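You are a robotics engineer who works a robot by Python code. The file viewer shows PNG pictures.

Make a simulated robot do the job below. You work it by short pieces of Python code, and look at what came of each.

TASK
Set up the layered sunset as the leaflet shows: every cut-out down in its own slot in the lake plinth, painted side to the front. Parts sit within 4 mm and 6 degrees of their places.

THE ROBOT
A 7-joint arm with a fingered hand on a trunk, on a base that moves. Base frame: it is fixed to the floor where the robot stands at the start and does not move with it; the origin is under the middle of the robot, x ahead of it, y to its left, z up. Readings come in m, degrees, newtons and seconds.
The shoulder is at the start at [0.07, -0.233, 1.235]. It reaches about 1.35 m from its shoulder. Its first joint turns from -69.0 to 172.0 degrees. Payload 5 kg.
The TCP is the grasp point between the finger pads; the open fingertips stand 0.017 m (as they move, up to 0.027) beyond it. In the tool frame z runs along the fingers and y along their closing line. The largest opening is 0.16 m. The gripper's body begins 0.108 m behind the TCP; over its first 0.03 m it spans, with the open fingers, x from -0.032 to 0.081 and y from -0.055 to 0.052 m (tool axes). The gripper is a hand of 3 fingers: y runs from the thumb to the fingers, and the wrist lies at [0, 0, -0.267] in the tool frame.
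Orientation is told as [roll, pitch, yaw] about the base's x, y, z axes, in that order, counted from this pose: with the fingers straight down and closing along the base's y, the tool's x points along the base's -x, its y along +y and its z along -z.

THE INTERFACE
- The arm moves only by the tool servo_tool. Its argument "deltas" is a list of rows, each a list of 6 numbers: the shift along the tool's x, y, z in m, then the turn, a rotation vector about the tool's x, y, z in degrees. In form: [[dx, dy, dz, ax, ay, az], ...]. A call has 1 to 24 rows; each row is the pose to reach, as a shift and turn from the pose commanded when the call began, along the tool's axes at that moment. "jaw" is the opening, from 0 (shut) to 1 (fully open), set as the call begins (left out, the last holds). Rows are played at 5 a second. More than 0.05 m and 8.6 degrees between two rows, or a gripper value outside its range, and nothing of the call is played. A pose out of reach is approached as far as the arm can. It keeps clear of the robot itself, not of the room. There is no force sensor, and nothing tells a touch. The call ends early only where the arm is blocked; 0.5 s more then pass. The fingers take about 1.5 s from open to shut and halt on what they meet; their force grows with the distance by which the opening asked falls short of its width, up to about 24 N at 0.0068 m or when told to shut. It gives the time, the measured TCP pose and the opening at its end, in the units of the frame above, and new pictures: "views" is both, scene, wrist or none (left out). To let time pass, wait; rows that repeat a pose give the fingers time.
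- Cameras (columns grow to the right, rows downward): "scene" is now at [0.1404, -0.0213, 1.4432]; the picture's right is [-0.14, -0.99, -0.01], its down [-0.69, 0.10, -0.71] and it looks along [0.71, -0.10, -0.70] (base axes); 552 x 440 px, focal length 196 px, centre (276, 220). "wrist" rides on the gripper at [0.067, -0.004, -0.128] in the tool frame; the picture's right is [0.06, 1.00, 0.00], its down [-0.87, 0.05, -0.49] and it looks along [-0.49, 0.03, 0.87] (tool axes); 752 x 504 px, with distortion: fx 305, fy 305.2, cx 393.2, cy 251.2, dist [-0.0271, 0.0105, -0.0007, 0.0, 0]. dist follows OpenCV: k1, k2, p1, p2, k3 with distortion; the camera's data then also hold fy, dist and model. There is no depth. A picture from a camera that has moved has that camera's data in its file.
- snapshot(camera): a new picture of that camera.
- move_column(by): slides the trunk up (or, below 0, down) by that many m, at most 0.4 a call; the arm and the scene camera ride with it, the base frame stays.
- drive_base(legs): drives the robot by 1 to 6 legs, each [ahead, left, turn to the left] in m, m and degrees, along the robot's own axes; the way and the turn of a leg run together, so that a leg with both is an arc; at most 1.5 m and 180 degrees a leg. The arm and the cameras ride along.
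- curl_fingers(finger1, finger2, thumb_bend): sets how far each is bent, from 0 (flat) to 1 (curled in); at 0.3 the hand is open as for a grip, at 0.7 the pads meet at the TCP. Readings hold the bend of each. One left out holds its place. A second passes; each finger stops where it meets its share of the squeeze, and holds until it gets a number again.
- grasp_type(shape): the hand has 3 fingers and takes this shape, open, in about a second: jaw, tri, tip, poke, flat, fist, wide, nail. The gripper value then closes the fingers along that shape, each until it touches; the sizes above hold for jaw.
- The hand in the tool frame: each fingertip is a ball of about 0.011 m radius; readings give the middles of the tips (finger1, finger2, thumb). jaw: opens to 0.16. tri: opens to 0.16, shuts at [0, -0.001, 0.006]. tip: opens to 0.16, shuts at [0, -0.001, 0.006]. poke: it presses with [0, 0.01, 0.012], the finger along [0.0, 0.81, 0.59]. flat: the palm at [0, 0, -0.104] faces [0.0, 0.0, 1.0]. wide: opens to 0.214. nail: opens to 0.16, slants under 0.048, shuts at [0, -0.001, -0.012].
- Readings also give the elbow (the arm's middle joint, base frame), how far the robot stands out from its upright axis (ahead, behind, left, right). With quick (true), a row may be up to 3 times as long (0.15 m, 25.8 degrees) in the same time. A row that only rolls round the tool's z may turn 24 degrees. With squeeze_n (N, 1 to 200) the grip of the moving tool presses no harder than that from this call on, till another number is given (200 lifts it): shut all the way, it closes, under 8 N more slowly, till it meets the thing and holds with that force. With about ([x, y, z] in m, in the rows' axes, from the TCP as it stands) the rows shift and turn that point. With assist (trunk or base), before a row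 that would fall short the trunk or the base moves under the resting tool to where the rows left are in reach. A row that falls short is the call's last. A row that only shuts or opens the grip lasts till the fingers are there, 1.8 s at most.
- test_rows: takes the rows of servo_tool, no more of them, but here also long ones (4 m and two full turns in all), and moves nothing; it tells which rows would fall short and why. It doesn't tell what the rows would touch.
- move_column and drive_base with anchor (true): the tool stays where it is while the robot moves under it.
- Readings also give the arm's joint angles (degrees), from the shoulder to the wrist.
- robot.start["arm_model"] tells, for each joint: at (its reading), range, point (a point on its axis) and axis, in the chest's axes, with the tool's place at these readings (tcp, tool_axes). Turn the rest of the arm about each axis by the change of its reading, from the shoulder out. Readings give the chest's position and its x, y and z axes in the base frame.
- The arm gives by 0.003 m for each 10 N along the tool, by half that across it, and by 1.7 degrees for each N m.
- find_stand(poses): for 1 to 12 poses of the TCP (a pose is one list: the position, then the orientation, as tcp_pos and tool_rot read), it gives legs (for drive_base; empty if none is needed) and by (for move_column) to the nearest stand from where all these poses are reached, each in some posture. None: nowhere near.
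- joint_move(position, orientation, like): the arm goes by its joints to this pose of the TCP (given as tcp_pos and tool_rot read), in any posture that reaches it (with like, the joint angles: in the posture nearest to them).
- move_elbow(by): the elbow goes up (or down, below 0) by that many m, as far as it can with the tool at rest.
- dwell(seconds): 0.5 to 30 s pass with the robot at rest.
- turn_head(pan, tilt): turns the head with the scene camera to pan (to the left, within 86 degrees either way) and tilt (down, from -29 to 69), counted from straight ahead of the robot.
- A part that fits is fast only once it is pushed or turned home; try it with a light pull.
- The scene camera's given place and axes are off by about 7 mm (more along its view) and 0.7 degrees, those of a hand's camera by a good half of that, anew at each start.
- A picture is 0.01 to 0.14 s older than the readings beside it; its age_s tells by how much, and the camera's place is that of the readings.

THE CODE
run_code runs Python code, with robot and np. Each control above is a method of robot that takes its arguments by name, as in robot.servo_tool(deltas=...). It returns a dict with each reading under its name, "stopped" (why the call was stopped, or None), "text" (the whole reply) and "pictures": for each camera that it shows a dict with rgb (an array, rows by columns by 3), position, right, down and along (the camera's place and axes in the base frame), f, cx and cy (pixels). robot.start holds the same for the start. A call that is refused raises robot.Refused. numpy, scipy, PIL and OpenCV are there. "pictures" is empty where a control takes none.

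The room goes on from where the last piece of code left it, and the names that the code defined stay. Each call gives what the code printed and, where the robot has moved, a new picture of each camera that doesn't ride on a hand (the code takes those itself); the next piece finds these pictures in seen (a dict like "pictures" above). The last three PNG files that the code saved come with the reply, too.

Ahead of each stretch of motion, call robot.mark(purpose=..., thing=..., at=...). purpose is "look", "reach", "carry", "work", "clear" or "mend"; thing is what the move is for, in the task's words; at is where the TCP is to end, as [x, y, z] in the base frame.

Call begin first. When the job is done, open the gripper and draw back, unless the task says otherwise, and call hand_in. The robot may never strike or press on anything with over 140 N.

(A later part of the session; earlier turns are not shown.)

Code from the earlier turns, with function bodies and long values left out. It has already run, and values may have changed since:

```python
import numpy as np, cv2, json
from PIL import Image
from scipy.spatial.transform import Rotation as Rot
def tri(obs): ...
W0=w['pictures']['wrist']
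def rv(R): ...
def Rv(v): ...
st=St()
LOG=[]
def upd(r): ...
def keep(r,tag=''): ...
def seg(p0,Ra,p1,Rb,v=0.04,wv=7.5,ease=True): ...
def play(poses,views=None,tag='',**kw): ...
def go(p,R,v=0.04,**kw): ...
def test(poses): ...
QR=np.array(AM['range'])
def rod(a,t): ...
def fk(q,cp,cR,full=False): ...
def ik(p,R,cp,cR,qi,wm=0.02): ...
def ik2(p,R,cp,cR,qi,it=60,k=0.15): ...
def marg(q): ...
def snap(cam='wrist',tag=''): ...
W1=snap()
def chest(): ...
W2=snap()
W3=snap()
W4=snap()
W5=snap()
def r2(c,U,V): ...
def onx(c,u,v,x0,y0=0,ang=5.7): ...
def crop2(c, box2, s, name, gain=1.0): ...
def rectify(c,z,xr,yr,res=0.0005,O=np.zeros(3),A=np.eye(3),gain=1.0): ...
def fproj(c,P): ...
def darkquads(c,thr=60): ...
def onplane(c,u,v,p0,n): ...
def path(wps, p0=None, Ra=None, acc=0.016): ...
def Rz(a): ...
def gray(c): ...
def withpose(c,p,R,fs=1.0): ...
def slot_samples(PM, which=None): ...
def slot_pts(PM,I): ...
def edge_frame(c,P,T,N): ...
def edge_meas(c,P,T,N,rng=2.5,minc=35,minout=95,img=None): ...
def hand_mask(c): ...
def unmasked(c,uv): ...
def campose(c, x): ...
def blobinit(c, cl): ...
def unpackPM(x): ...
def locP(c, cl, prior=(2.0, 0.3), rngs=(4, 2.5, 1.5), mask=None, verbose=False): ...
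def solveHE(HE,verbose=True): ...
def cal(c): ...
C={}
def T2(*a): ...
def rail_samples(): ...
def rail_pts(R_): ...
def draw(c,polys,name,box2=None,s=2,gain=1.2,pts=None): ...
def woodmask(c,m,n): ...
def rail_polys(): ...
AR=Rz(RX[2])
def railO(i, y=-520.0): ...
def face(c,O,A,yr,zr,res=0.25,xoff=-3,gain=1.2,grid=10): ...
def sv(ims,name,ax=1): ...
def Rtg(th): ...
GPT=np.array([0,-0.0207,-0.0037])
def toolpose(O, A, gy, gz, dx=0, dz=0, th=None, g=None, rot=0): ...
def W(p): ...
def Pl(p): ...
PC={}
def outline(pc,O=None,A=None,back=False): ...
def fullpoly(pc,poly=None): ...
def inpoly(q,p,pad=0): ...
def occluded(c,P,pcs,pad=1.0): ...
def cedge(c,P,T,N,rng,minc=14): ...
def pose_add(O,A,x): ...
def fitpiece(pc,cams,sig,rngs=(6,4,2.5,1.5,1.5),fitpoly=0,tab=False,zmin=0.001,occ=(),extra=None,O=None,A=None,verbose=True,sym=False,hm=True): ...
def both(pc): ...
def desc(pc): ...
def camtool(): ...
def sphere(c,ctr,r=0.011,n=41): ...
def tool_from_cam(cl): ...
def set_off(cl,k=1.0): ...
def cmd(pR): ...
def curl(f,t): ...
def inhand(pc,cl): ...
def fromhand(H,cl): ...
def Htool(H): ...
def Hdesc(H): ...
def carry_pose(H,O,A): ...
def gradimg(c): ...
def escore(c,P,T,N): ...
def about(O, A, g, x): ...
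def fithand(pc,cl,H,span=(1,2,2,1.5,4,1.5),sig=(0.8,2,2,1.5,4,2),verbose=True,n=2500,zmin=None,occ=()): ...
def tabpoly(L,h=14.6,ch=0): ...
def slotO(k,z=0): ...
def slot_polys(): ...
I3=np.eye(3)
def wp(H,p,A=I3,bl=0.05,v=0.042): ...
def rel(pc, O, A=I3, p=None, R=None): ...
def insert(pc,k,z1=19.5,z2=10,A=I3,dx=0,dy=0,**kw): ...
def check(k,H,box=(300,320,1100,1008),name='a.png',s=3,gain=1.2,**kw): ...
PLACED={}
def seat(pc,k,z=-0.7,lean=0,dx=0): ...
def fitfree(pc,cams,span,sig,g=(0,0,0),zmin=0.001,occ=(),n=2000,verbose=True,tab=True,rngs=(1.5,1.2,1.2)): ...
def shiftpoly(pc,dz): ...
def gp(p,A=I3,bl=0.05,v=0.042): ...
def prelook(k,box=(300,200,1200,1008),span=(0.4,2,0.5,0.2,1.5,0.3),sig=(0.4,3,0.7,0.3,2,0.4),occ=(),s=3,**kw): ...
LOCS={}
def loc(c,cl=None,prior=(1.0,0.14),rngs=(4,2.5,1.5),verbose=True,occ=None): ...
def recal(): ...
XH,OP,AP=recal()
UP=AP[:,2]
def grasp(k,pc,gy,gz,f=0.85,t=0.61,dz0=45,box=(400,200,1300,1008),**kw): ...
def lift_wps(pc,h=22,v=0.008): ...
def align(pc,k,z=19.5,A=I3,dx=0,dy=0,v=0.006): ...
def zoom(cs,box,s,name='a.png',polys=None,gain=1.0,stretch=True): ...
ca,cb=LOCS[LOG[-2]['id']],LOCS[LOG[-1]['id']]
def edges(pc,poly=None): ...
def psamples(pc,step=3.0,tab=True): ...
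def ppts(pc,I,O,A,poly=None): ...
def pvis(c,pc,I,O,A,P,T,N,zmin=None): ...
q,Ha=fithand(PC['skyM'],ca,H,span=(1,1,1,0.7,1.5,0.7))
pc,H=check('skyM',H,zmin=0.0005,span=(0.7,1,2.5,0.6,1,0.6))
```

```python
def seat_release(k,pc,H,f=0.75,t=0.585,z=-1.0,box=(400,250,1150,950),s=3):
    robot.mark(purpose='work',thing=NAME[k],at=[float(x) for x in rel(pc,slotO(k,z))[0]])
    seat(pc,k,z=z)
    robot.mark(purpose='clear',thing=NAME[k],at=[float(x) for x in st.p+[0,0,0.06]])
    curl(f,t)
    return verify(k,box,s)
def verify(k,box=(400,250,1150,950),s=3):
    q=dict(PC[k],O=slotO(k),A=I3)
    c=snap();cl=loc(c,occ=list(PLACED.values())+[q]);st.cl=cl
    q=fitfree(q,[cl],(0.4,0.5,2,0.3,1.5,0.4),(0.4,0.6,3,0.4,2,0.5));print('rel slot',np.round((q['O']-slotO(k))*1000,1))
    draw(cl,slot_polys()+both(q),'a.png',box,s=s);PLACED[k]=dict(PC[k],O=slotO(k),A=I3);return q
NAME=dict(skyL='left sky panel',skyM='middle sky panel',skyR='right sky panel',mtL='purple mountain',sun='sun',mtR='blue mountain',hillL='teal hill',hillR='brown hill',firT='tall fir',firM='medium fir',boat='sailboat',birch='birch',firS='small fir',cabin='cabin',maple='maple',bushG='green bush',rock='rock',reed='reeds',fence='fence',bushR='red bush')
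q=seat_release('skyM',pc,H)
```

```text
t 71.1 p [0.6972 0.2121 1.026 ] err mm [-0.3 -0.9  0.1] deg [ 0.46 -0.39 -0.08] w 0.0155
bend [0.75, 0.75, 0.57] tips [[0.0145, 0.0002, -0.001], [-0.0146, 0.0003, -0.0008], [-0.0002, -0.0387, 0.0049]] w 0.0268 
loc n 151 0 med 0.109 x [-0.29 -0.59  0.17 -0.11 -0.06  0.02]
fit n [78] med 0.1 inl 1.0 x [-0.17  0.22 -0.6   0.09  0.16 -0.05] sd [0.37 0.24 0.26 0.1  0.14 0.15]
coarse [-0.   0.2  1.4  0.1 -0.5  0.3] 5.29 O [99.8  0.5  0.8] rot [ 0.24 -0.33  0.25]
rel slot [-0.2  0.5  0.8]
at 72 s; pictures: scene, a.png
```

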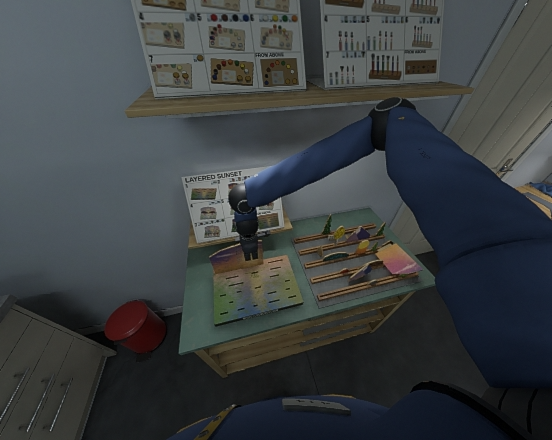

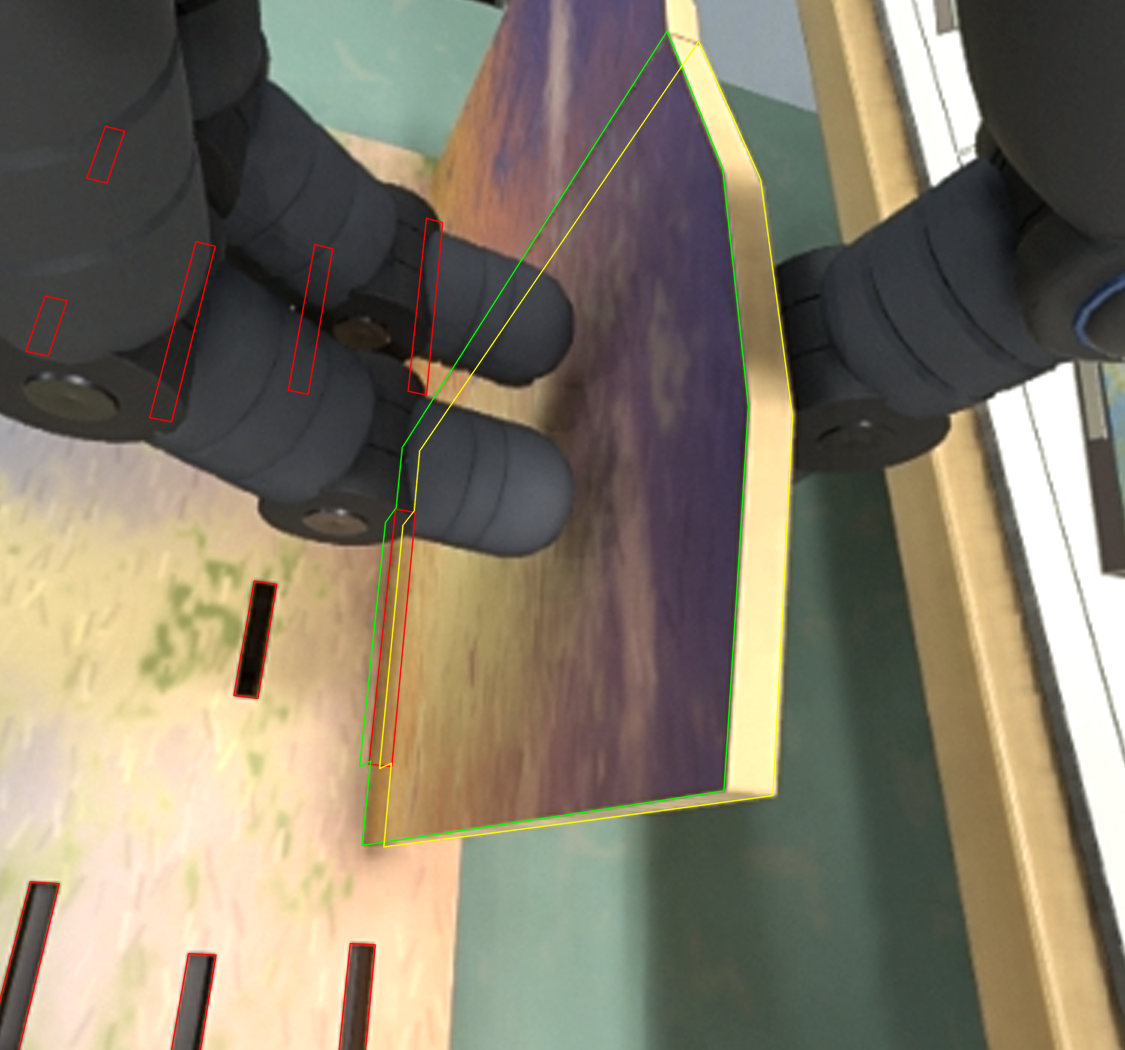

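```python
for k,c in dict(W0=W0,W1=W1,W2=W2,W3=W3,W4=W4,W5=W5).items(): C[k]=loc(c)
polyR=[(59,0),(59,178),(48.6,178),(-4.8,165.5),(-59,135.4),(-59,0)]
pts=[tri([r2(C['W1'],672,461),r2(C['W2'],993,503),r2(C['W3'],1419,557)]),tri([r2(C['W1'],522,513),r2(C['W2'],785,553),r2(C['W3'],1131,610)]),tri([r2(C['W1'],481,708),r2(C['W2'],785,778),r2(C['W3'],1282,906)]),tri([r2(C['W1'],657,764),r2(C['W2'],1124,869)])]
Pw=np.array([p[0] for p in pts]);Pm=np.array([[-3,59,0],[-3,-59,0],[-3,-59,135.4],[-3,59,178]])/1000
Ak=Rot.align_vectors(Pw-Pw.mean(0),Pm-Pm.mean(0))[0].as_matrix();Ok=Pw.mean(0)-Ak@Pm.mean(0);print((Pm@Ak.T+Ok-Pw)*1000)
PC['skyR']=dict(poly=polyR,L=76,O=Ok,A=Ak)
PC['skyR']=fitfree(PC['skyR'],[C['W0'],C['W1'],C['W2'],C['W3']],(2,2,2,1,1,1),(4,4,4,2,2,2),g=(0,0,80),zmin=None,rngs=(2,1.5,1.5))
print(PC['skyR']['A'],np.round(outline(PC['skyR'],back=True)*1000))
draw(C['W2'],both(PC['skyR']),'a.png',(700,400,1200,950),s=4)
crop2(C['W0'],(130,540,500,860),7,'b.png',1.5)
```

```text
loc n 0 135 med 0.087 x [-0.08 -0.44 -0.64  0.05  0.06  0.03]
loc n 0 305 med 0.089 x [ 0.7   1.28 -0.28 -0.07  0.06  0.01]
loc n 38 325 med 0.087 x [-0.12  0.05 -0.36  0.02  0.08  0.01]
loc n 126 425 med 0.101 x [-0.21  0.29  0.63 -0.07 -0.07 -0.01]
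loc n 315 190 med 0.103 x [-0.02  0.4  -0.26 -0.01 -0.   -0.05]
loc n 294 130 med 0.115 x [-0.22 -0.93 -0.47  0.09  0.01  0.17]
[[ 0.3959  0.2077  0.5913]
 [ 0.7205 -0.437  -0.8874]
 [-0.8116  0.6027  0.8186]
 [-0.3048 -0.3734 -0.5225]]
fit n [128, 263, 247, 136] med 0.12 inl 0.95 x [-0.1   0.07  0.06 -0.01  0.05 -0.08] sd [0.07 0.06 0.05 0.03 0.04 0.05]
coarse [-0.6 -0.1 -0.6 -0.2 -0.3  0.2] 5.52 O [  22.3 -701.2   21.3] rot [ 103.86  -26.66 -120.66]
[[-0.1415  0.0311 -0.9894]
 [-0.4451 -0.8948  0.0355]
 [-0.8842  0.4454  0.1405]] [[  24. -755.   45.]
 [-152. -749.   70.]
 [-153. -740.   65.]
 [-142. -692.   40.]
 [-114. -645.   11.]
 [  20. -650.   -8.]
 [  21. -669.    2.]
 [  35. -669.   -0.]
 [  37. -737.   33.]
 [  23. -737.   36.]
 [  24. -755.   45.]]
at 72 s; pictures: a.png, b.png
```

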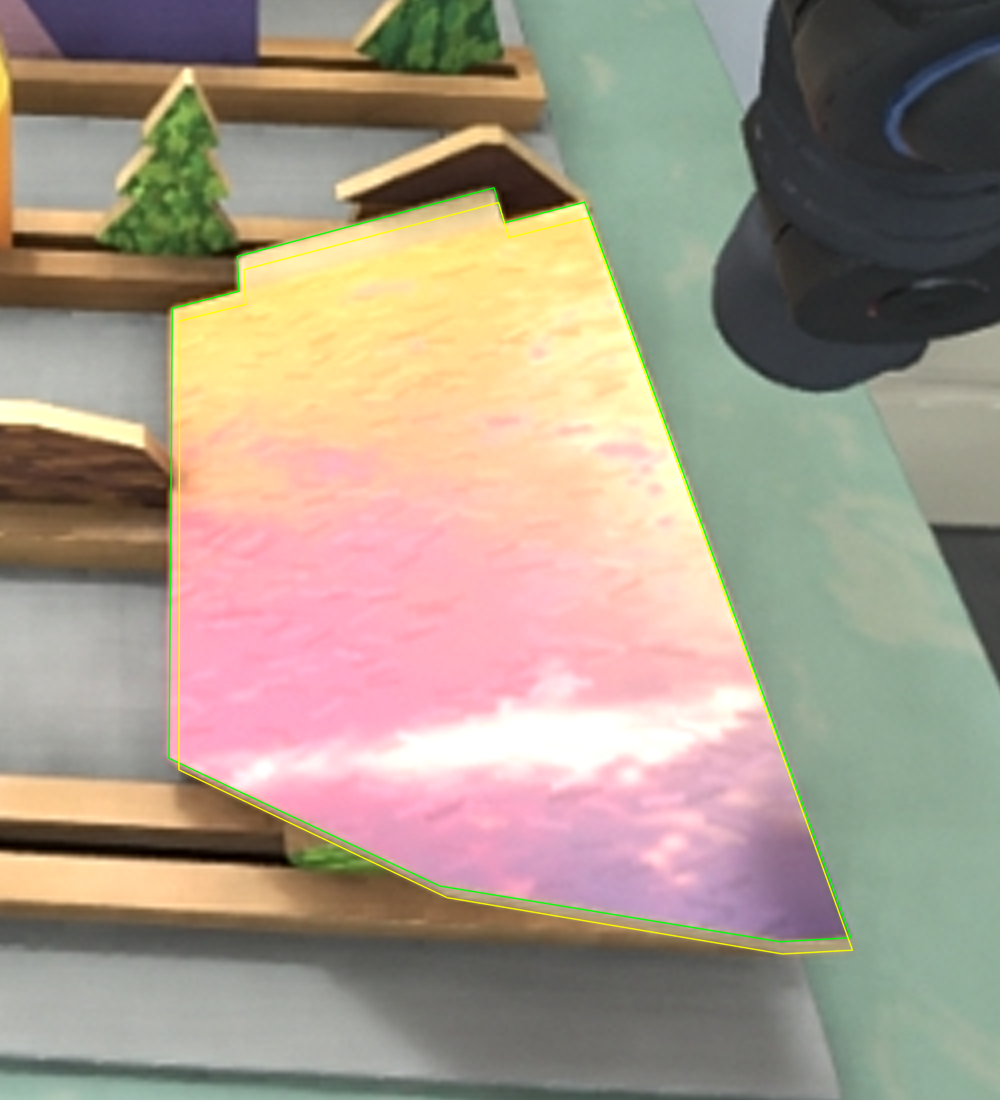

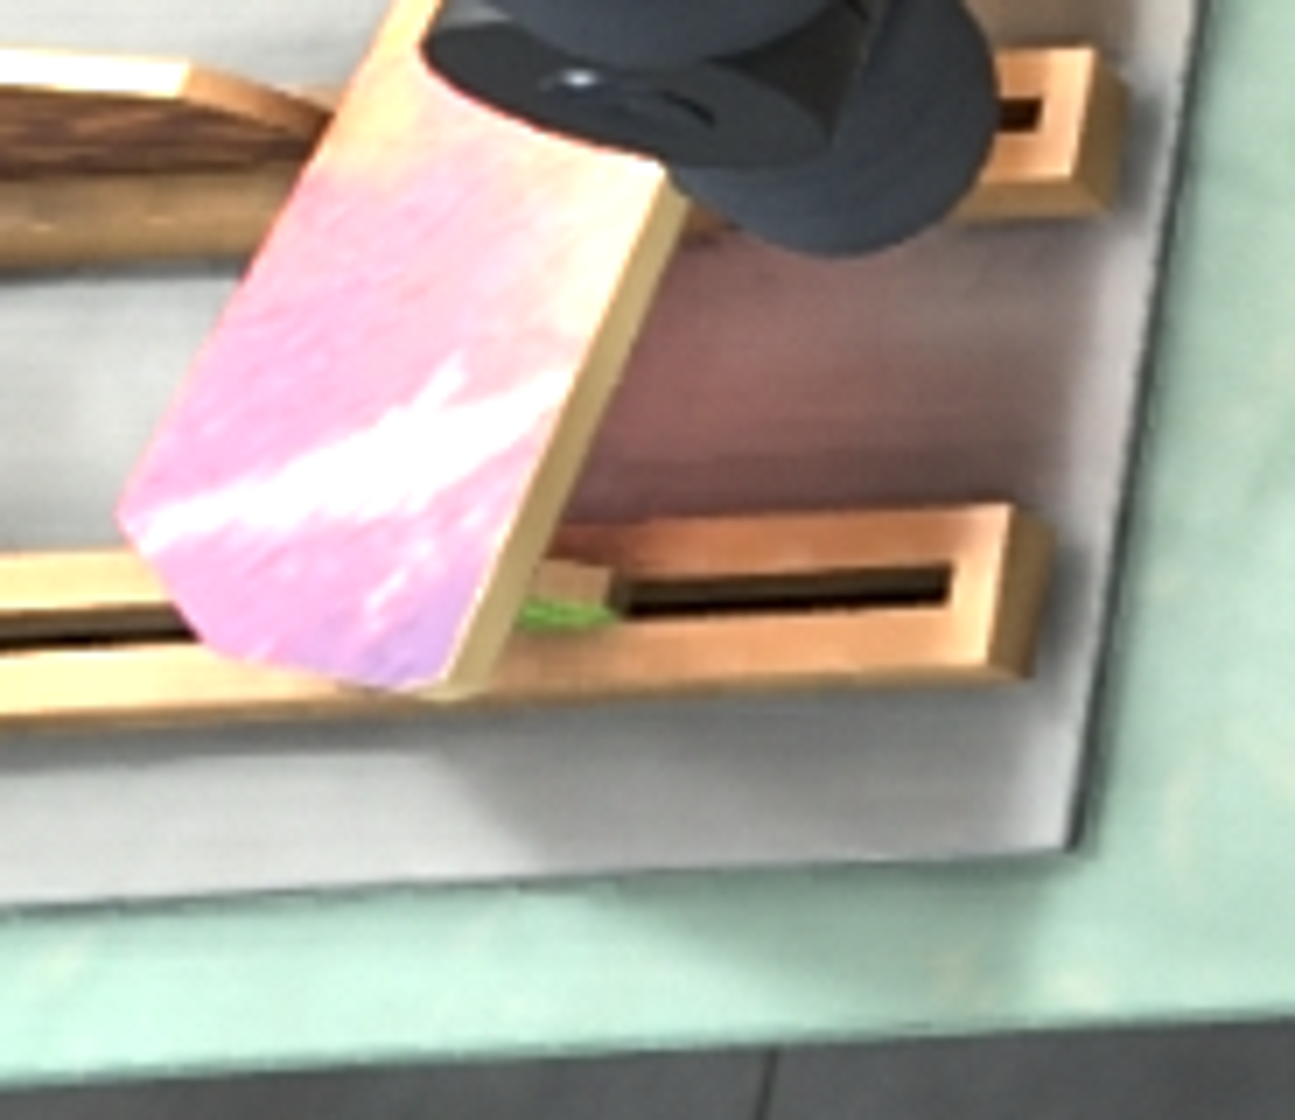

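```python
cp,cR=chest();qa=np.array(st.last['joint angles']);print(qa)
pc=PC['skyR']
rs=np.random.RandomState(1)
for rot in (-30,-15,0,15,30):
    p,R=toolpose(pc['O'],pc['A'],28,148,rot=rot);print(rot,p,R[:,2])
    sols=[]
    for t in range(12):
        qi=np.array([70,80,-90,100,-20,-20,0.])+rs.randn(7)*[30,20,40,20,40,40,90] if t else qa
        q,e=ik2(p,R,cp,cR,np.clip(qi,QR[:,0],QR[:,1]),it=50)
        if e<1e-3 and not any(np.abs(q-s).max()<15 for s in sols): sols.append(q);print('   ',np.round(q),round(marg(q)),fk(q,cp,cR,True)[2][3])
```

```text
[  96.2   16.6 -117.   113.1  -63.7  -23.1   -2.1]
-30 [ 0.5771 -0.5125  0.947 ] [ 0.737   0.3553 -0.575 ]
    [  54.   94. -110.   98.   17.   17.   49.] 37 [ 0.0686 -0.6096  1.5119]
    [ 30.  93. -88.  98.  19.  17.  51.] 46 [ 0.0795 -0.6097  1.5188]
    [-26.  43.  36.  95. -59.   4.  10.] 25 [-0.0709 -0.4508  1.1567]
-15 [ 0.5783 -0.5144  0.9478] [ 0.8604  0.1561 -0.4851]
    [  47.   92. -110.  102.   34.    1.   52.] 37 [ 0.0782 -0.6094  1.5026]
    [ 22.  92. -87. 102.  35.   0.  52.] 42 [ 0.085  -0.6095  1.5058]
0 [ 0.5789 -0.5165  0.9489] [ 0.9234 -0.0623 -0.3788]
    [  39.   88. -108.  105.   50.  -16.   50.] 34 [ 0.1018 -0.6069  1.4712]
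    [ -1.  88. -67. 105.  48. -15.  50.] 36 [ 0.0892 -0.6069  1.4661]
15 [ 0.5789 -0.5187  0.95  ] [ 0.9216 -0.2851 -0.2633]
    [  29.   82. -102.  106.   66.  -30.   44.] 18 [ 0.1265 -0.5974  1.4154]
    [ -9.  80. -58. 106.  60. -26.  41.] 24 [ 0.0753 -0.5957  1.3955]
    [ 12.  82. -83. 106.  63. -28.  43.] 21 [ 0.1052 -0.5975  1.4078]
30 [ 0.5782 -0.5207  0.9511] [ 0.8553 -0.497  -0.1464]
    [  8.  73. -77. 104.  79. -37.  31.] 5 [ 0.1112 -0.5743  1.3273]
at 72 s; pictures: none, as the robot has not moved
```

```python
TH=17.5
HANDPTS=np.array([[0.015,0,0,.011],[-.015,0,0,.011],[0,-.038,.005,.011],[.015,.025,-.018,.012],[-.015,.025,-.018,.012],[.015,.044,-.055,.014],[-.015,.044,-.055,.014],[0,-.047,-.021,.012],[0,-.061,-.06,.014],
  [.015,.042,-.09,.015],[-.015,.042,-.09,.015],[0,-.05,-.09,.015],[0,.025,-.135,.035],[0,-.025,-.135,.035],[.067,0,-.135,.025],[0,0,-.2,.045],[0,0,-.267,.05]])
def simpath(pp,q=None,show=3,H=None,pc=None):
    q=np.array(st.last['joint angles']) if q is None else q;cp,cR=chest()
    for i,(p,R) in enumerate(pp):
        q,e=ik2(p,R,cp,cR,q,it=9,k=0.03);pts=fk(q,cp,cR,True)[2]
        hp=((HANDPTS[:,:3]@R.T+p-OP)@AP)*1000;low=(hp[:,2]-HANDPTS[:,3]*1000).min();s=''
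        if H is not None:
            Ot,At=Htool(H);o=outline(pc,AP.T@(p+R@Ot-OP),AP.T@R@At)*1000;s='piece '+str(np.round(o.min(0)))+str(np.round(o.max(0)))
        if i%show==0 or i==len(pp)-1 or e>1e-3: print(i,np.round(q).astype(int),round(e,3),'tcp',np.round(Pl(p)),'low',round(low),'elb',np.round(Pl(pts[3])),'wr',np.round(Pl(pts[4])),s)
    return q
pc=PC['skyR'];GY,GZ=28,149
pre=toolpose(pc['O'],pc['A'],GY,GZ,dz=60)
def slerp(Ra,Rb,t): return Ra@Rv(rv(Ra.T@Rb)*t)
pp=path([(st.p+UP*0.05,st.R,0,0.016),(st.p+UP*0.075,st.R,0.02,0.03),(W([-120,-380,230]),slerp(st.R,pre[1],0.5),0.15,0.042),(pre[0]+AP@[-0.04,0.03,0.06],slerp(st.R,pre[1],0.95),0.05,0.042),(pre[0],pre[1],0,0.025)])
print(len(pp));simpath(pp);print(test(pp[1::2]))
```

```text
28
0 [  97   17 -117  114  -64  -22   -2] 0.0 tcp [ 82.   0. 161.] low 150 elb [ -37. -384.  691.] wr [  3.  -1. 508.] 
3 [ 101   18 -115  116  -66  -18    0] 0.0 tcp [ 81.   0. 212.] low 201 elb [ -44. -389.  730.] wr [ -4.  -0. 559.] 
6 [ 100   36 -115  129  -59  -27    9] 0.0 tcp [ 31. -96. 224.] low 210 elb [-127. -541.  709.] wr [ -66. -147.  560.] 
9 [  95   59 -115  138  -47  -35    6] 0.0 tcp [ -26. -202.  226.] low 208 elb [-297. -689.  657.] wr [-154. -308.  532.] 
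12 [  87   84 -116  142  -25  -33   -6] 0.0 tcp [ -80. -307.  227.] low 206 elb [-527. -755.  623.] wr [-271. -444.  485.] 
15 [  81  100 -120  139   -4  -23  -10] 0.0 tcp [-124. -407.  216.] low 194 elb [-685. -744.  635.] wr [-381. -527.  432.] 
18 [  78  106 -128  133   13  -13   -2] 0.0 tcp [-157. -502.  193.] low 166 elb [-749. -726.  649.] wr [-457. -579.  376.] 
21 [  78  107 -136  125   28   -7   15] 0.0 tcp [-185. -595.  164.] low 129 elb [-764. -721.  647.] wr [-509. -618.  322.] 
24 [  81  104 -145  117   39   -8   35] 0.0 tcp [-202. -682.  128.] low 86 elb [-742. -728.  633.] wr [-532. -653.  270.] 
25 [  79  100 -147  114   45  -10   41] 0.002 tcp [-191. -696.  107.] low 65 elb [-698. -741.  627.] wr [-519. -662.  248.] 
27 [  74   92 -147  109   52  -14   48] 0.0 tcp [-171. -711.   78.] low 35 elb [-632. -752.  614.] wr [-500. -673.  217.] 
every row is in reach
fingertips at the last pose, as now bent (base frame): [[0.516, -0.507, 0.95], [0.52, -0.534, 0.963], [0.509, -0.538, 0.924]]
at 72 s; pictures: scene
```

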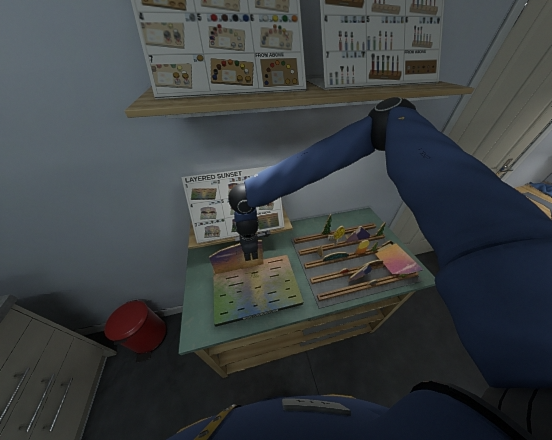

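```python
pp=path([(st.p+UP*0.05,st.R,0,0.016),(st.p+UP*0.075,st.R,0.02,0.03),(W([-50,-400,225]),slerp(st.R,pre[1],0.5),0.15,0.042),(pre[0]+AP@[-0.035,0.02,0.06],slerp(st.R,pre[1],0.95),0.05,0.042),(pre[0],pre[1],0,0.025)])
robot.mark(purpose='reach',thing='right sky panel',at=[float(x) for x in toolpose(pc['O'],pc['A'],GY,GZ)[0]])
play(pp,squeeze_n=24)
print(st.last['joint angles'],st.last['elbow'])
pc=prelook('skyR',box=(0,0,1504,1008),s=2,span=(1.5,1.5,1.5,0.6,0.6,0.6),sig=(1.5,1.5,1.5,0.6,0.6,0.6),g=(0,0,100),zmin=None)
print(pc['O']-PC['skyR']['O'])
```

```text
t 79.2 p [ 0.5181 -0.5191  0.9556] err mm [-1.   1.6 -1.5] deg [-0.03  0.05  0.17] w 0.0261
[70.8, 92.0, -144.0, 110.3, 51.9, -15.3, 46.5] [0.0632, -0.6125, 1.4962]
loc n 0 54 med 0.088 x [ 0.07 -0.9  -0.    0.05  0.01 -0.03]
fit n [184] med 0.2 inl 0.83 x [ 1.14 -0.04 -0.83  0.2  -0.32 -0.05] sd [0.17 0.2  0.9  0.12 0.07 0.08]
coarse [ 0.1 -0.3 -0.1 -0.   0.2 -0.7] 6.1 O [  23.1 -701.3   20.2] rot [ 104.34  -26.21 -121.29]
[ 0.0008 -0.     -0.001 ]
at 79 s; pictures: scene, a.png
```

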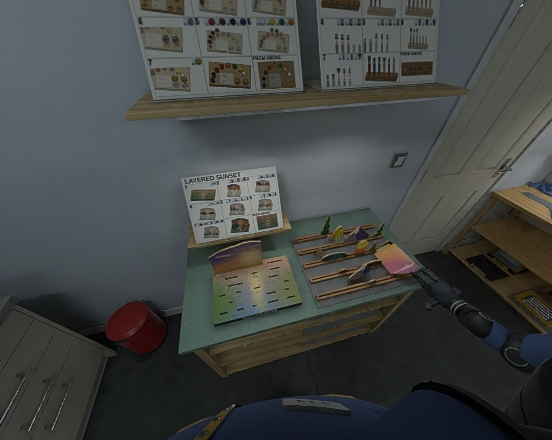

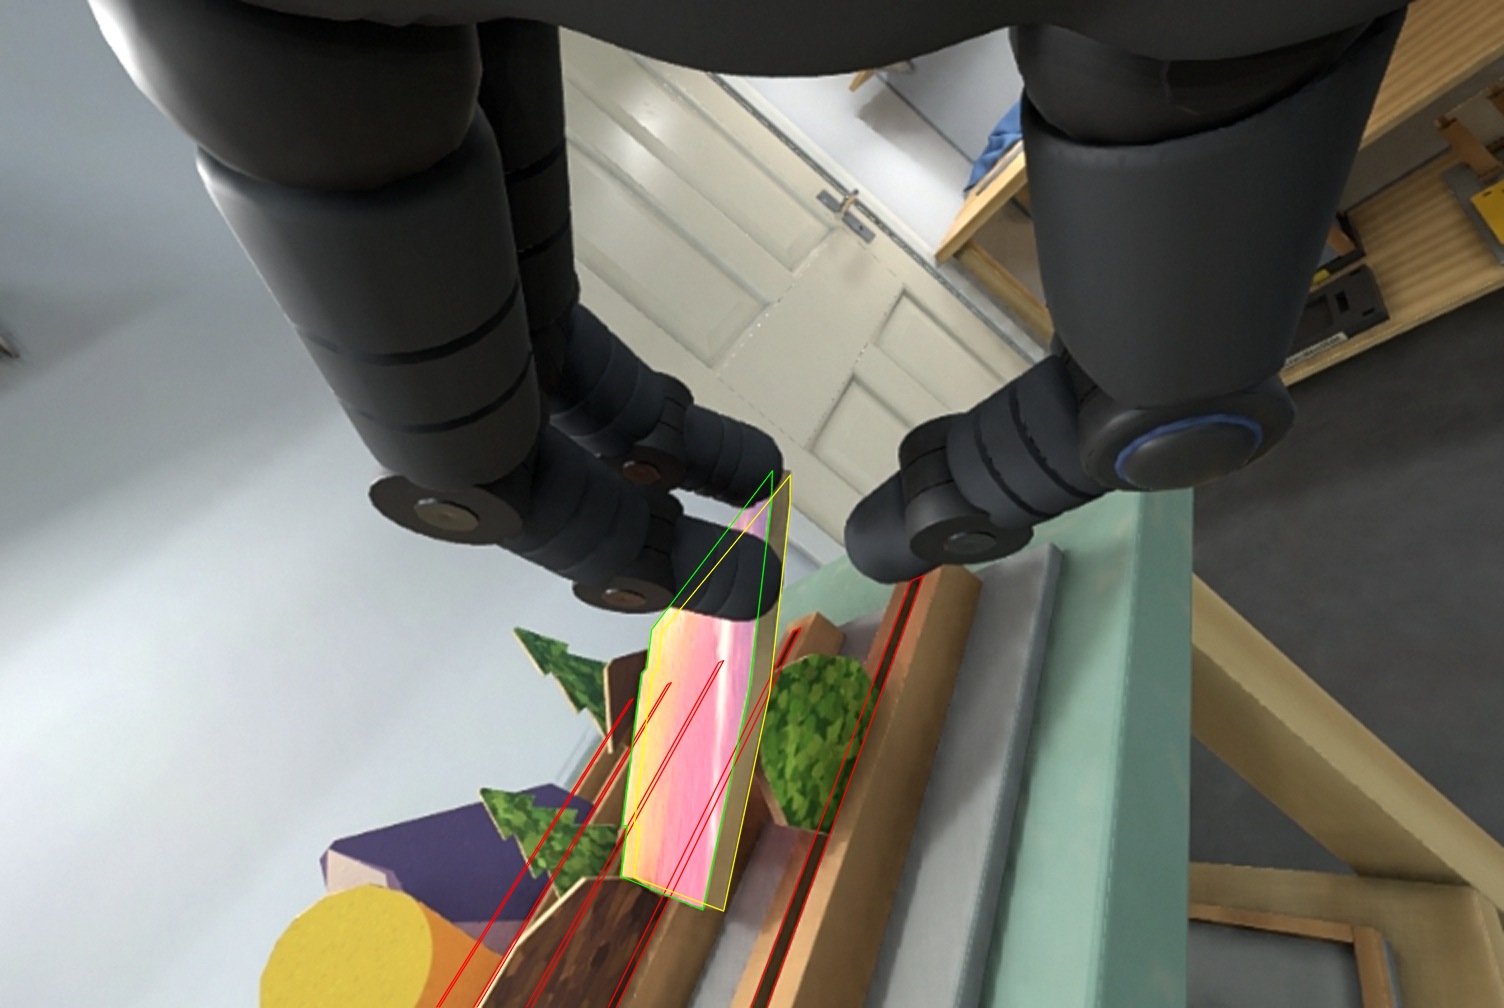

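```python
cl=st.cl;C['P3']=cl
im=face(cl,railO(5,0),AR,(-770,-640),(-10,80),res=0.15)
for op in (0,):
    p,R=toolpose(pc['O'],pc['A'],GY,GZ)
    for t in ([0,-.0385,.005],[0,-.047,-.021],[0,-.032,.005]):
        q=Pl(p+R@np.array(t));print(q);cv2.circle(im,(int((-640-q[1])/.15),int((80-q[2]-1)/.15)),int(11/.15),(255,0,0),1)
Image.fromarray(im).save('a.png')
```

```text
[-123.4421 -729.3235   35.4742]
[-150.5439 -728.3948   39.063 ]
[-120.6199 -726.7166   40.7172]
at 79 s; pictures: a.png
```

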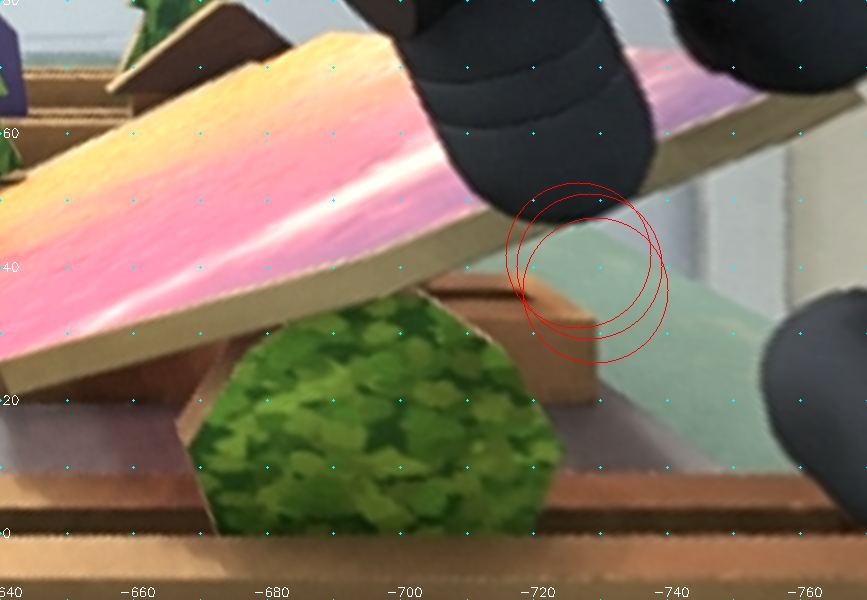

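```python
GY=32
pc,H=grasp('skyR',pc,GY,GZ,dz0=48) if False else (pc,None)
set_off(st.cl,0.8)
a=cmd(toolpose(pc['O'],pc['A'],GY,GZ,dz=48));b=cmd(toolpose(pc['O'],pc['A'],GY,GZ))
play(path([(a[0],a[1],0.004,0.01),(b[0],b[1],0,0.01)]))
c=snap();cl=loc(c,occ=[pc])
q=fitfree(pc,[cl],(1.5,1.5,1.5,0.6,0.6,0.6),(1.5,1.5,1.5,0.6,0.6,0.6),g=(0,0,100),zmin=None);print(Hdesc(inhand(q,cl)))
draw(cl,both(q),'a.png',(400,200,1300,1008),s=3)
```

```text
offset mm [ 0.6 -2.2  0.8] deg [-0.08 -0.17 -0.2 ]
t 81.1 p [ 0.5807 -0.5243  0.9473] err mm [ 0.5 -1.9 -2.7] deg [-0.11  0.25 -0.04] w 0.0261
loc n 0 34 med 0.11 x [ 0.69  0.12  0.38 -0.06  0.08 -0.04]
fit n [208] med 0.14 inl 0.88 x [ 0.33 -0.34  0.61 -0.11 -0.22 -0.06] sd [0.07 0.09 0.24 0.06 0.03 0.06]
coarse [ 0.2  1.7  0.7 -0.2  0.1 -0. ] 5.4 O [  21.8 -702.3   20.5] rot [ 104.1   -25.87 -121.43]
grip point in piece [  1.3  33.5 146.5] piece rot in hand [-0.4   0.04 -0.26]
at 81 s; pictures: scene, a.png
```

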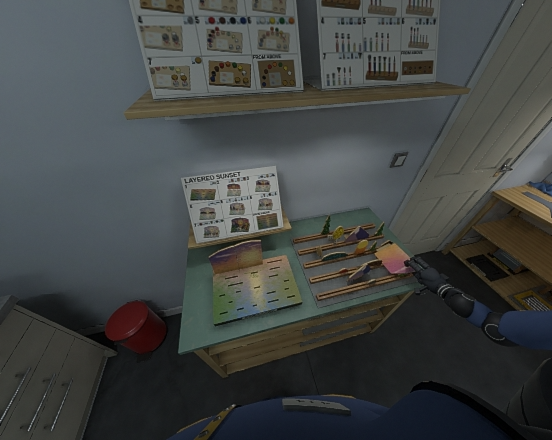

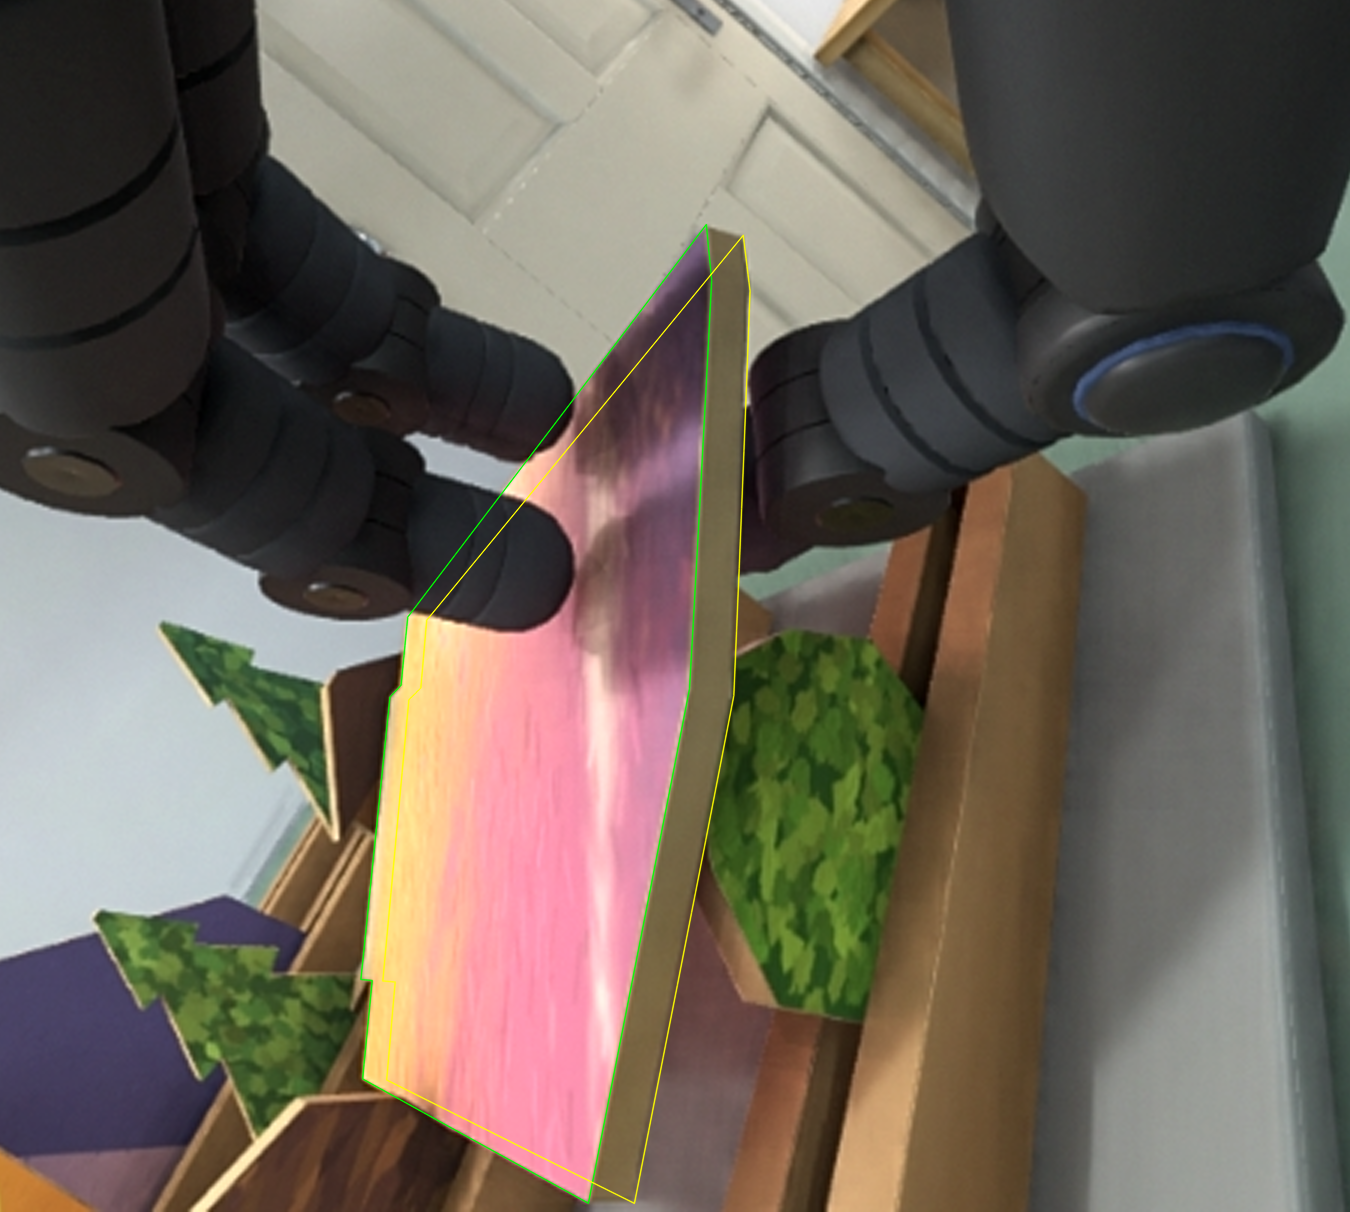

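```python
curl(0.85,0.62)
c=snap();cl=loc(c,occ=[q]);pc,H=fithand(PC['skyR'],cl,inhand(q,cl),span=(1.5,2,3,1,2,1))
robot.mark(purpose='carry',thing='right sky panel',at=[float(x) for x in carry_pose(H,slotO('skyR'),I3)[0]])
play(path([(st.p+AP@[-0.003,-0.002,0.012],st.R,0.005,0.006),(st.p+AP@[-0.015,-0.006,0.075],st.R,0,0.02)]))
c=snap();cl=loc(c,occ=[pc]);pc,H=fithand(PC['skyR'],cl,H,span=(1,2,2,1,3,1));print(st.last['fingertips'])
draw(cl,both(pc),'a.png',(200,200,1400,1008),s=2.5 if False else 3)
```

```text
bend [0.81, 0.81, 0.41] tips [[0.015, -0.0109, -0.0106], [-0.0149, -0.0117, -0.0116], [-0.0001, -0.0312, 0.0067]] w 0.0165 
loc n 0 38 med 0.111 x [ 0.74 -0.17  0.77 -0.04 -0.03 -0.03]
fit n [207] med 0.17 inl 0.88 x [ 0.27 -0.78 -0.91 -0.46  0.18 -0.58] sd [0.09 0.09 0.3  0.05 0.04 0.08]
coarse [ 0.4 -0.7  1.7 -1.3  3.1 -1.7] 5.19 grip point in piece [ -0.8  33.2 145.3] piece rot in hand [-2.26  3.08 -2.25] O [  21.  -694.5   26. ] rot [ 107.63  -21.17 -119.35]
t 84.1 p [ 0.5659 -0.5288  1.0248] err mm [-0.   1.  -0.2] deg [ 0.02 -0.01 -0.01] w 0.0166
loc n 0 17 med 0.092 x [ 0.69 -0.3   0.58  0.    0.05  0.03]
fit n [184] med 0.12 inl 0.91 x [-0.73  0.02  2.39  0.   -0.36  0.63] sd [0.16 0.08 0.56 0.06 0.1  0.09]
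coarse [-1.   0.9 -1.5 -1.   5.1  0.2] 4.34 grip point in piece [  2.   32.3 144.4] piece rot in hand [-3.14  7.84 -1.49] O [   5.7 -692.4  112.7] rot [ 111.04  -19.78 -113.56]
[[0.0154, -0.0123, -0.0117], [-0.0149, -0.0125, -0.0127], [0.0004, -0.032, 0.0071]]
at 84 s; pictures: scene, a.png
```

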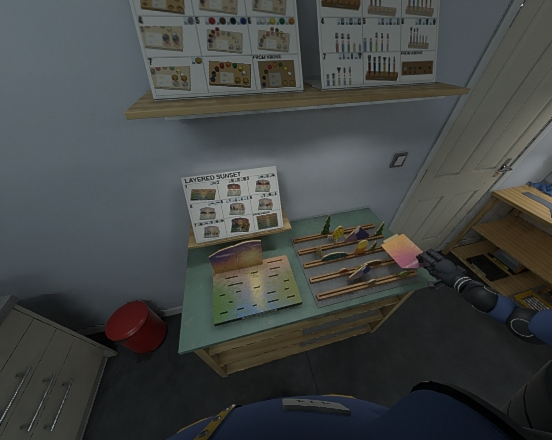

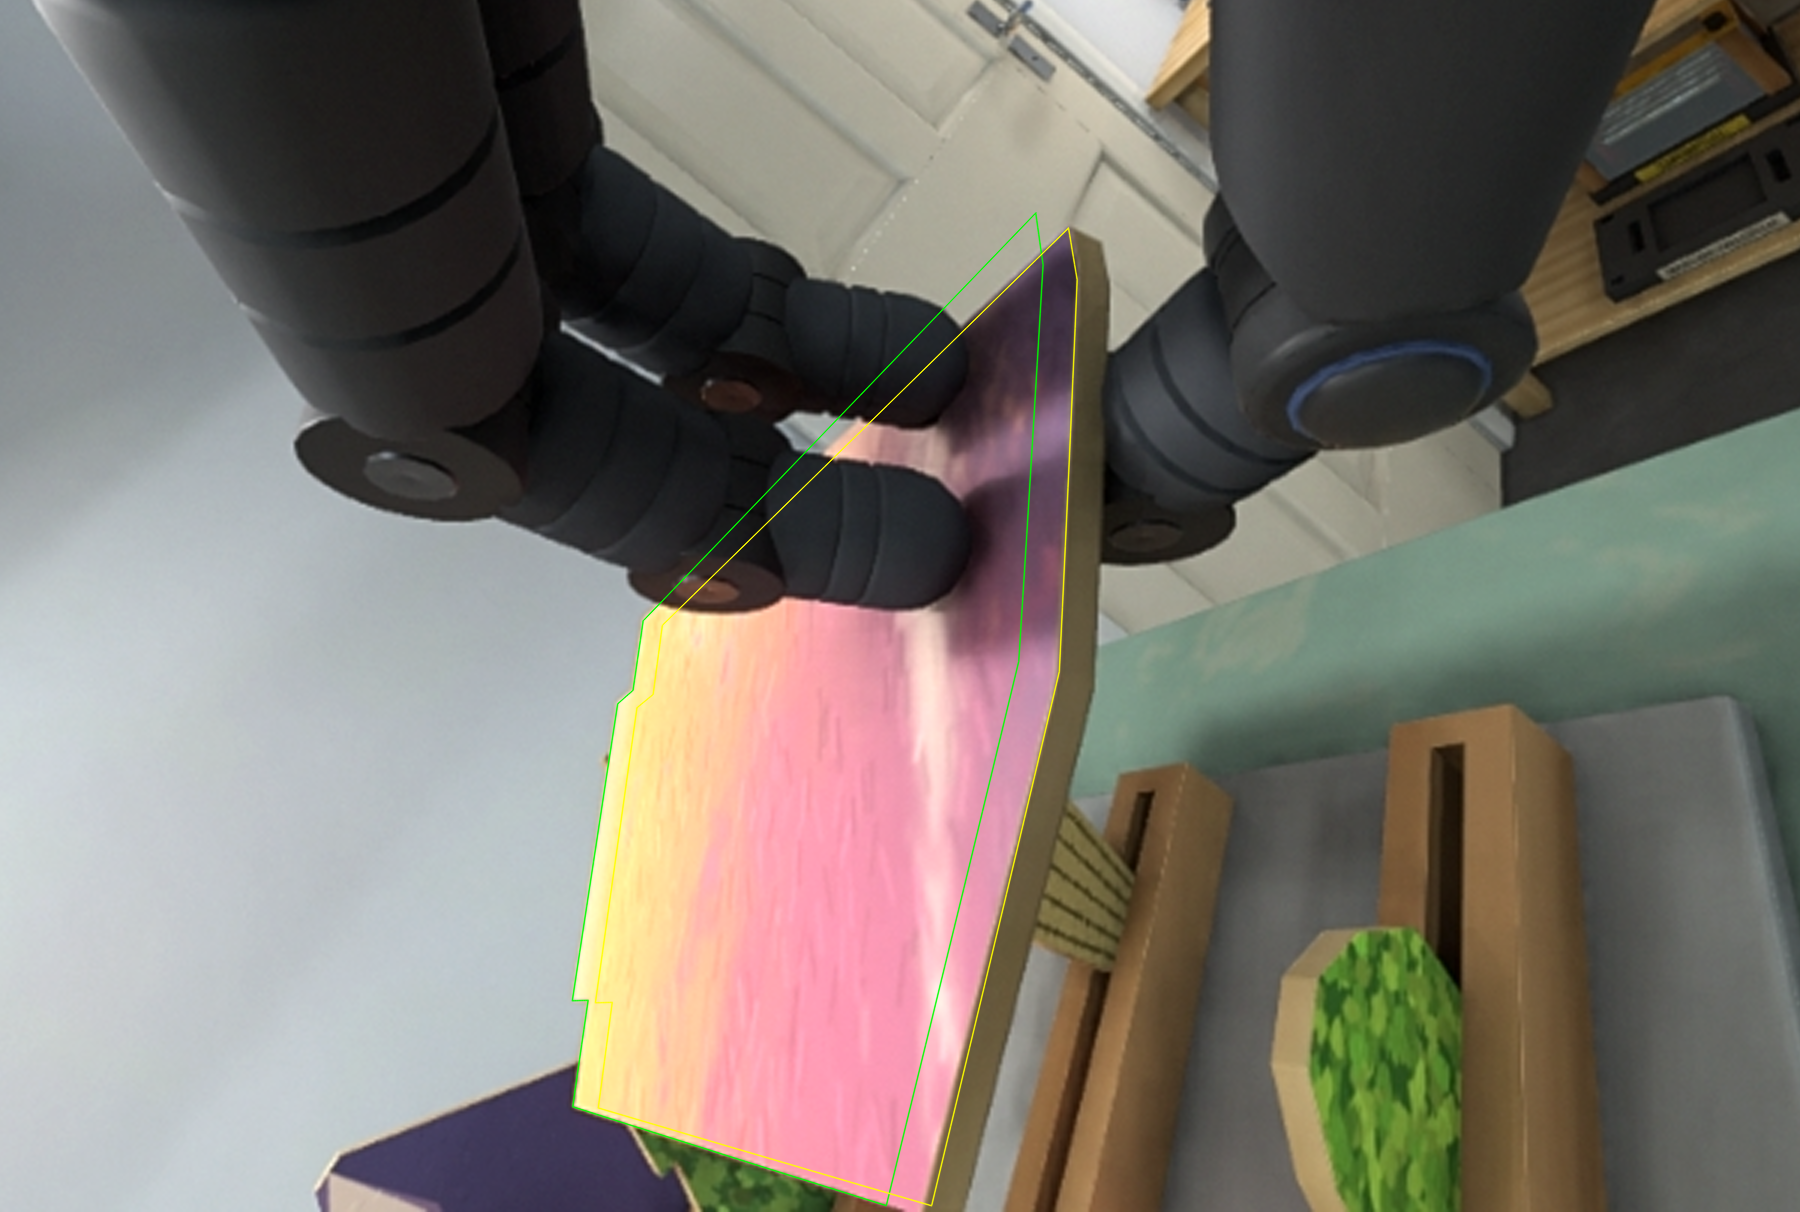

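```python
C['P4']=cl
O,A=fromhand(H,cl);Ot,At=Htool(H);g=At.T@(GPT-Ot)*1000
O,A=about(O,A,np.array([0,32,0.]),np.array([0,0,0,0,2.0,0]));H=inhand(dict(O=O,A=A),cl)
pc,H=fithand(PC['skyR'],cl,H,span=(2,2,2,1,2,1))
draw(cl,both(pc),'a.png',(500,300,1000,1008),s=3)
hov=carry_pose(H,slotO('skyR',24)+[0,-0.006,0],I3)
pp=path([(W([-115,-640,250]),slerp(st.R,hov[1],0.15),0.08,0.042),(W([-40,-380,320]),slerp(st.R,hov[1],0.62),0.12,0.042),wp(H,[75,-145,95],bl=0.05),wp(H,[100,-126,24],v=0.015)])
print(len(pp));simpath(pp,H=H,pc=pc,show=2);print(test(pp[1::2]))
```

```text
fit n [210] med 0.19 inl 0.99 x [ 0.01 -0.05 -0.16  0.1   0.02  0.14] sd [0.09 0.07 0.26 0.05 0.05 0.07]
coarse [-0.8 -0.6  1.   0.3 -0.3  0.1] 5.24 grip point in piece [ -2.1  33.3 143.5] piece rot in hand [-2.74  9.57 -1.36] O [   4.9 -692.4  112.8] rot [ 112.75  -19.89 -111.71]
27
0 [  73  100 -130  115   35  -14   46] 0.0 tcp [-125. -715.  158.] low 115 elb [-698. -748.  639.] wr [-454. -682.  296.] piece [-169. -750.  101.][  21. -626.  156.]
2 [  72  105 -122  122   26  -13   34] 0.0 tcp [-119. -670.  213.] low 173 elb [-739. -736.  657.] wr [-449. -663.  353.] piece [-160. -711.  138.][  24. -573.  217.]
4 [  71  107 -115  127   17  -13   22] 0.0 tcp [-108. -618.  253.] low 219 elb [-754. -731.  668.] wr [-434. -642.  402.] piece [-151. -663.  157.][  28. -520.  267.]
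6 [  71  106 -110  130    9  -14   11] 0.0 tcp [ -94. -566.  270.] low 242 elb [-744. -734.  670.] wr [-409. -621.  433.] piece [-140. -613.  154.][  31. -474.  293.]
8 [  71  104 -104  133    0  -16    3] 0.0 tcp [ -79. -514.  284.] low 260 elb [-723. -741.  666.] wr [-377. -597.  465.] piece [-129. -559.  150.][  34. -430.  316.]
10 [ 72 100 -98 136 -12 -19  -4] 0.0 tcp [ -64. -463.  298.] low 274 elb [-690. -749.  657.] wr [-338. -566.  502.] piece [-115. -503.  150.][  35. -384.  338.]
12 [ 73  95 -92 138 -25 -23  -7] 0.0 tcp [ -48. -410.  307.] low 285 elb [-634. -759.  642.] wr [-294. -526.  536.] piece [ -95. -457.  150.][  36. -332.  353.]
14 [ 76  85 -89 139 -38 -27  -9] 0.0 tcp [ -29. -352.  304.] low 283 elb [-546. -762.  622.] wr [-241. -471.  560.] piece [ -67. -417.  143.][  38. -276.  355.]
16 [ 78  73 -88 138 -51 -31  -9] 0.0 tcp [  -7. -289.  288.] low 269 elb [-431. -744.  603.] wr [-184. -398.  570.] piece [ -34. -369.  126.][  43. -220.  341.]
18 [ 81  60 -90 136 -63 -35  -9] 0.0 tcp [  16. -223.  265.] low 249 elb [-307. -695.  593.] wr [-128. -309.  570.] piece [   4. -313.  105.][  52. -166.  318.]
20 [ 84  46 -94 131 -72 -35  -9] 0.0 tcp [  40. -157.  242.] low 228 elb [-197. -619.  595.] wr [ -80. -211.  564.] piece [  44. -250.   89.][  63. -118.  292.]
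22 [ 84  37 -97 125 -75 -36 -12] 0.0 tcp [  61. -110.  209.] low 197 elb [-136. -555.  590.] wr [ -47. -142.  538.] piece [  76. -203.   63.][ 78. -83. 256.]
24 [ 83  35 -99 122 -72 -38 -15] 0.0 tcp [ 72. -99. 179.] low 168 elb [-128. -541.  576.] wr [ -32. -132.  507.] piece [  88. -192.   34.][ 88. -73. 227.]
26 [  81   34 -101  119  -69  -39  -17] 0.0 tcp [ 81. -93. 155.] low 143 elb [-124. -534.  563.] wr [ -22. -128.  482.] piece [  97. -185.    9.][ 97. -67. 202.]
every row is in reach
fingertips at the last pose, as now bent (base frame): [[0.71, 0.102, 1.059], [0.707, 0.132, 1.062], [0.734, 0.121, 1.052]]
at 84 s; pictures: scene, a.png
```

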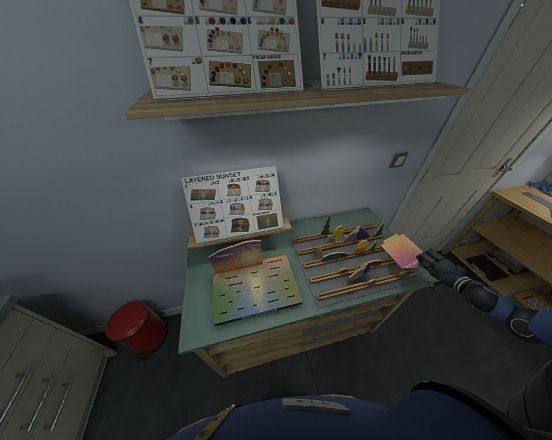

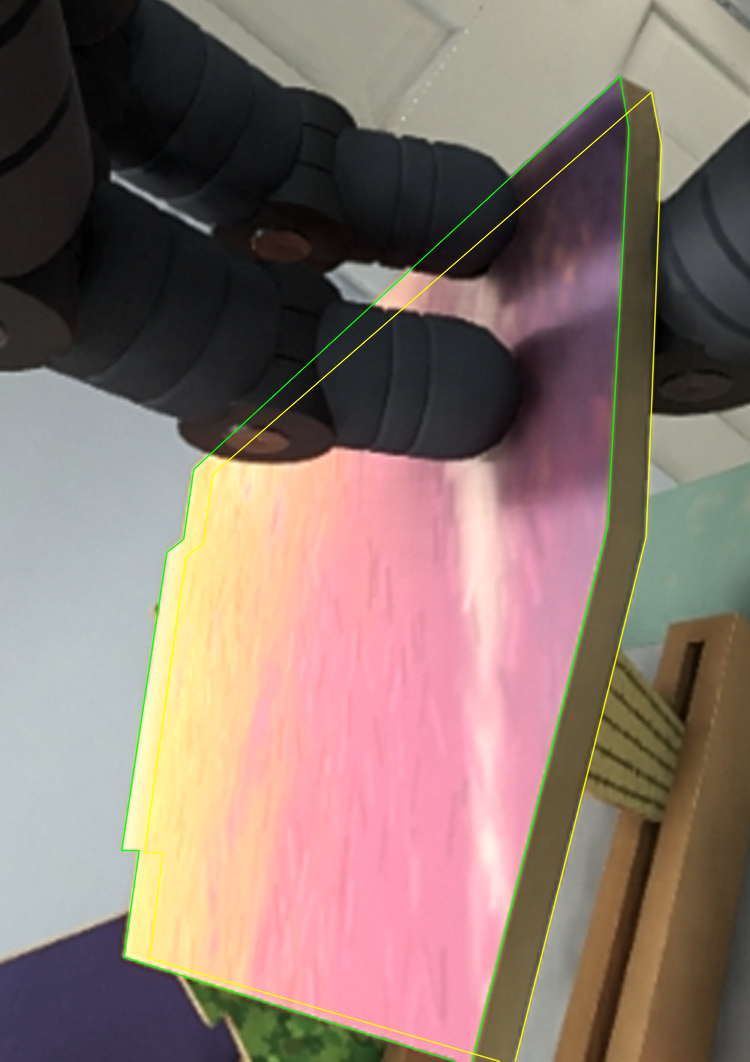

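```python
pp=path([(W([-115,-640,250]),slerp(st.R,hov[1],0.15),0.08,0.042),(W([-40,-380,320]),slerp(st.R,hov[1],0.62),0.12,0.042),wp(H,[75,-148,95],bl=0.05),wp(H,[100,-129,25],v=0.015)])
play(pp)
pc,H=check('skyR',H,span=(1.5,2,2,1.5,4,1.5));print(st.last['fingertips'])
```

```text
t 90.7 p [0.706  0.1176 1.0332] err mm [-0.9  0.2 -1.2] deg [ 0.41  0.06 -0.19] w 0.0166
loc n 143 0 med 0.117 x [ 0.34 -1.15  0.57 -0.04 -0.03  0.11]
fit n [152] med 0.11 inl 0.93 x [-0.33  0.04  0.64 -0.01 -0.08 -0.06] sd [0.12 0.09 0.37 0.06 0.07 0.08]
coarse [ 0.1  0.1 -0.9  0.1  1.3 -0.1] 3.83 grip point in piece [ -1.8  33.1 143.7] piece rot in hand [-2.63 10.77 -1.53] O [  96.8 -128.4   23.7] rot [ 0.43  1.22 -0.26]
rel slot [-3.2 -8.4 23.7]
[[0.0147, -0.0129, -0.0127], [-0.0151, -0.0132, -0.0142], [0.0004, -0.032, 0.0071]]
at 91 s; pictures: scene, a.png
```

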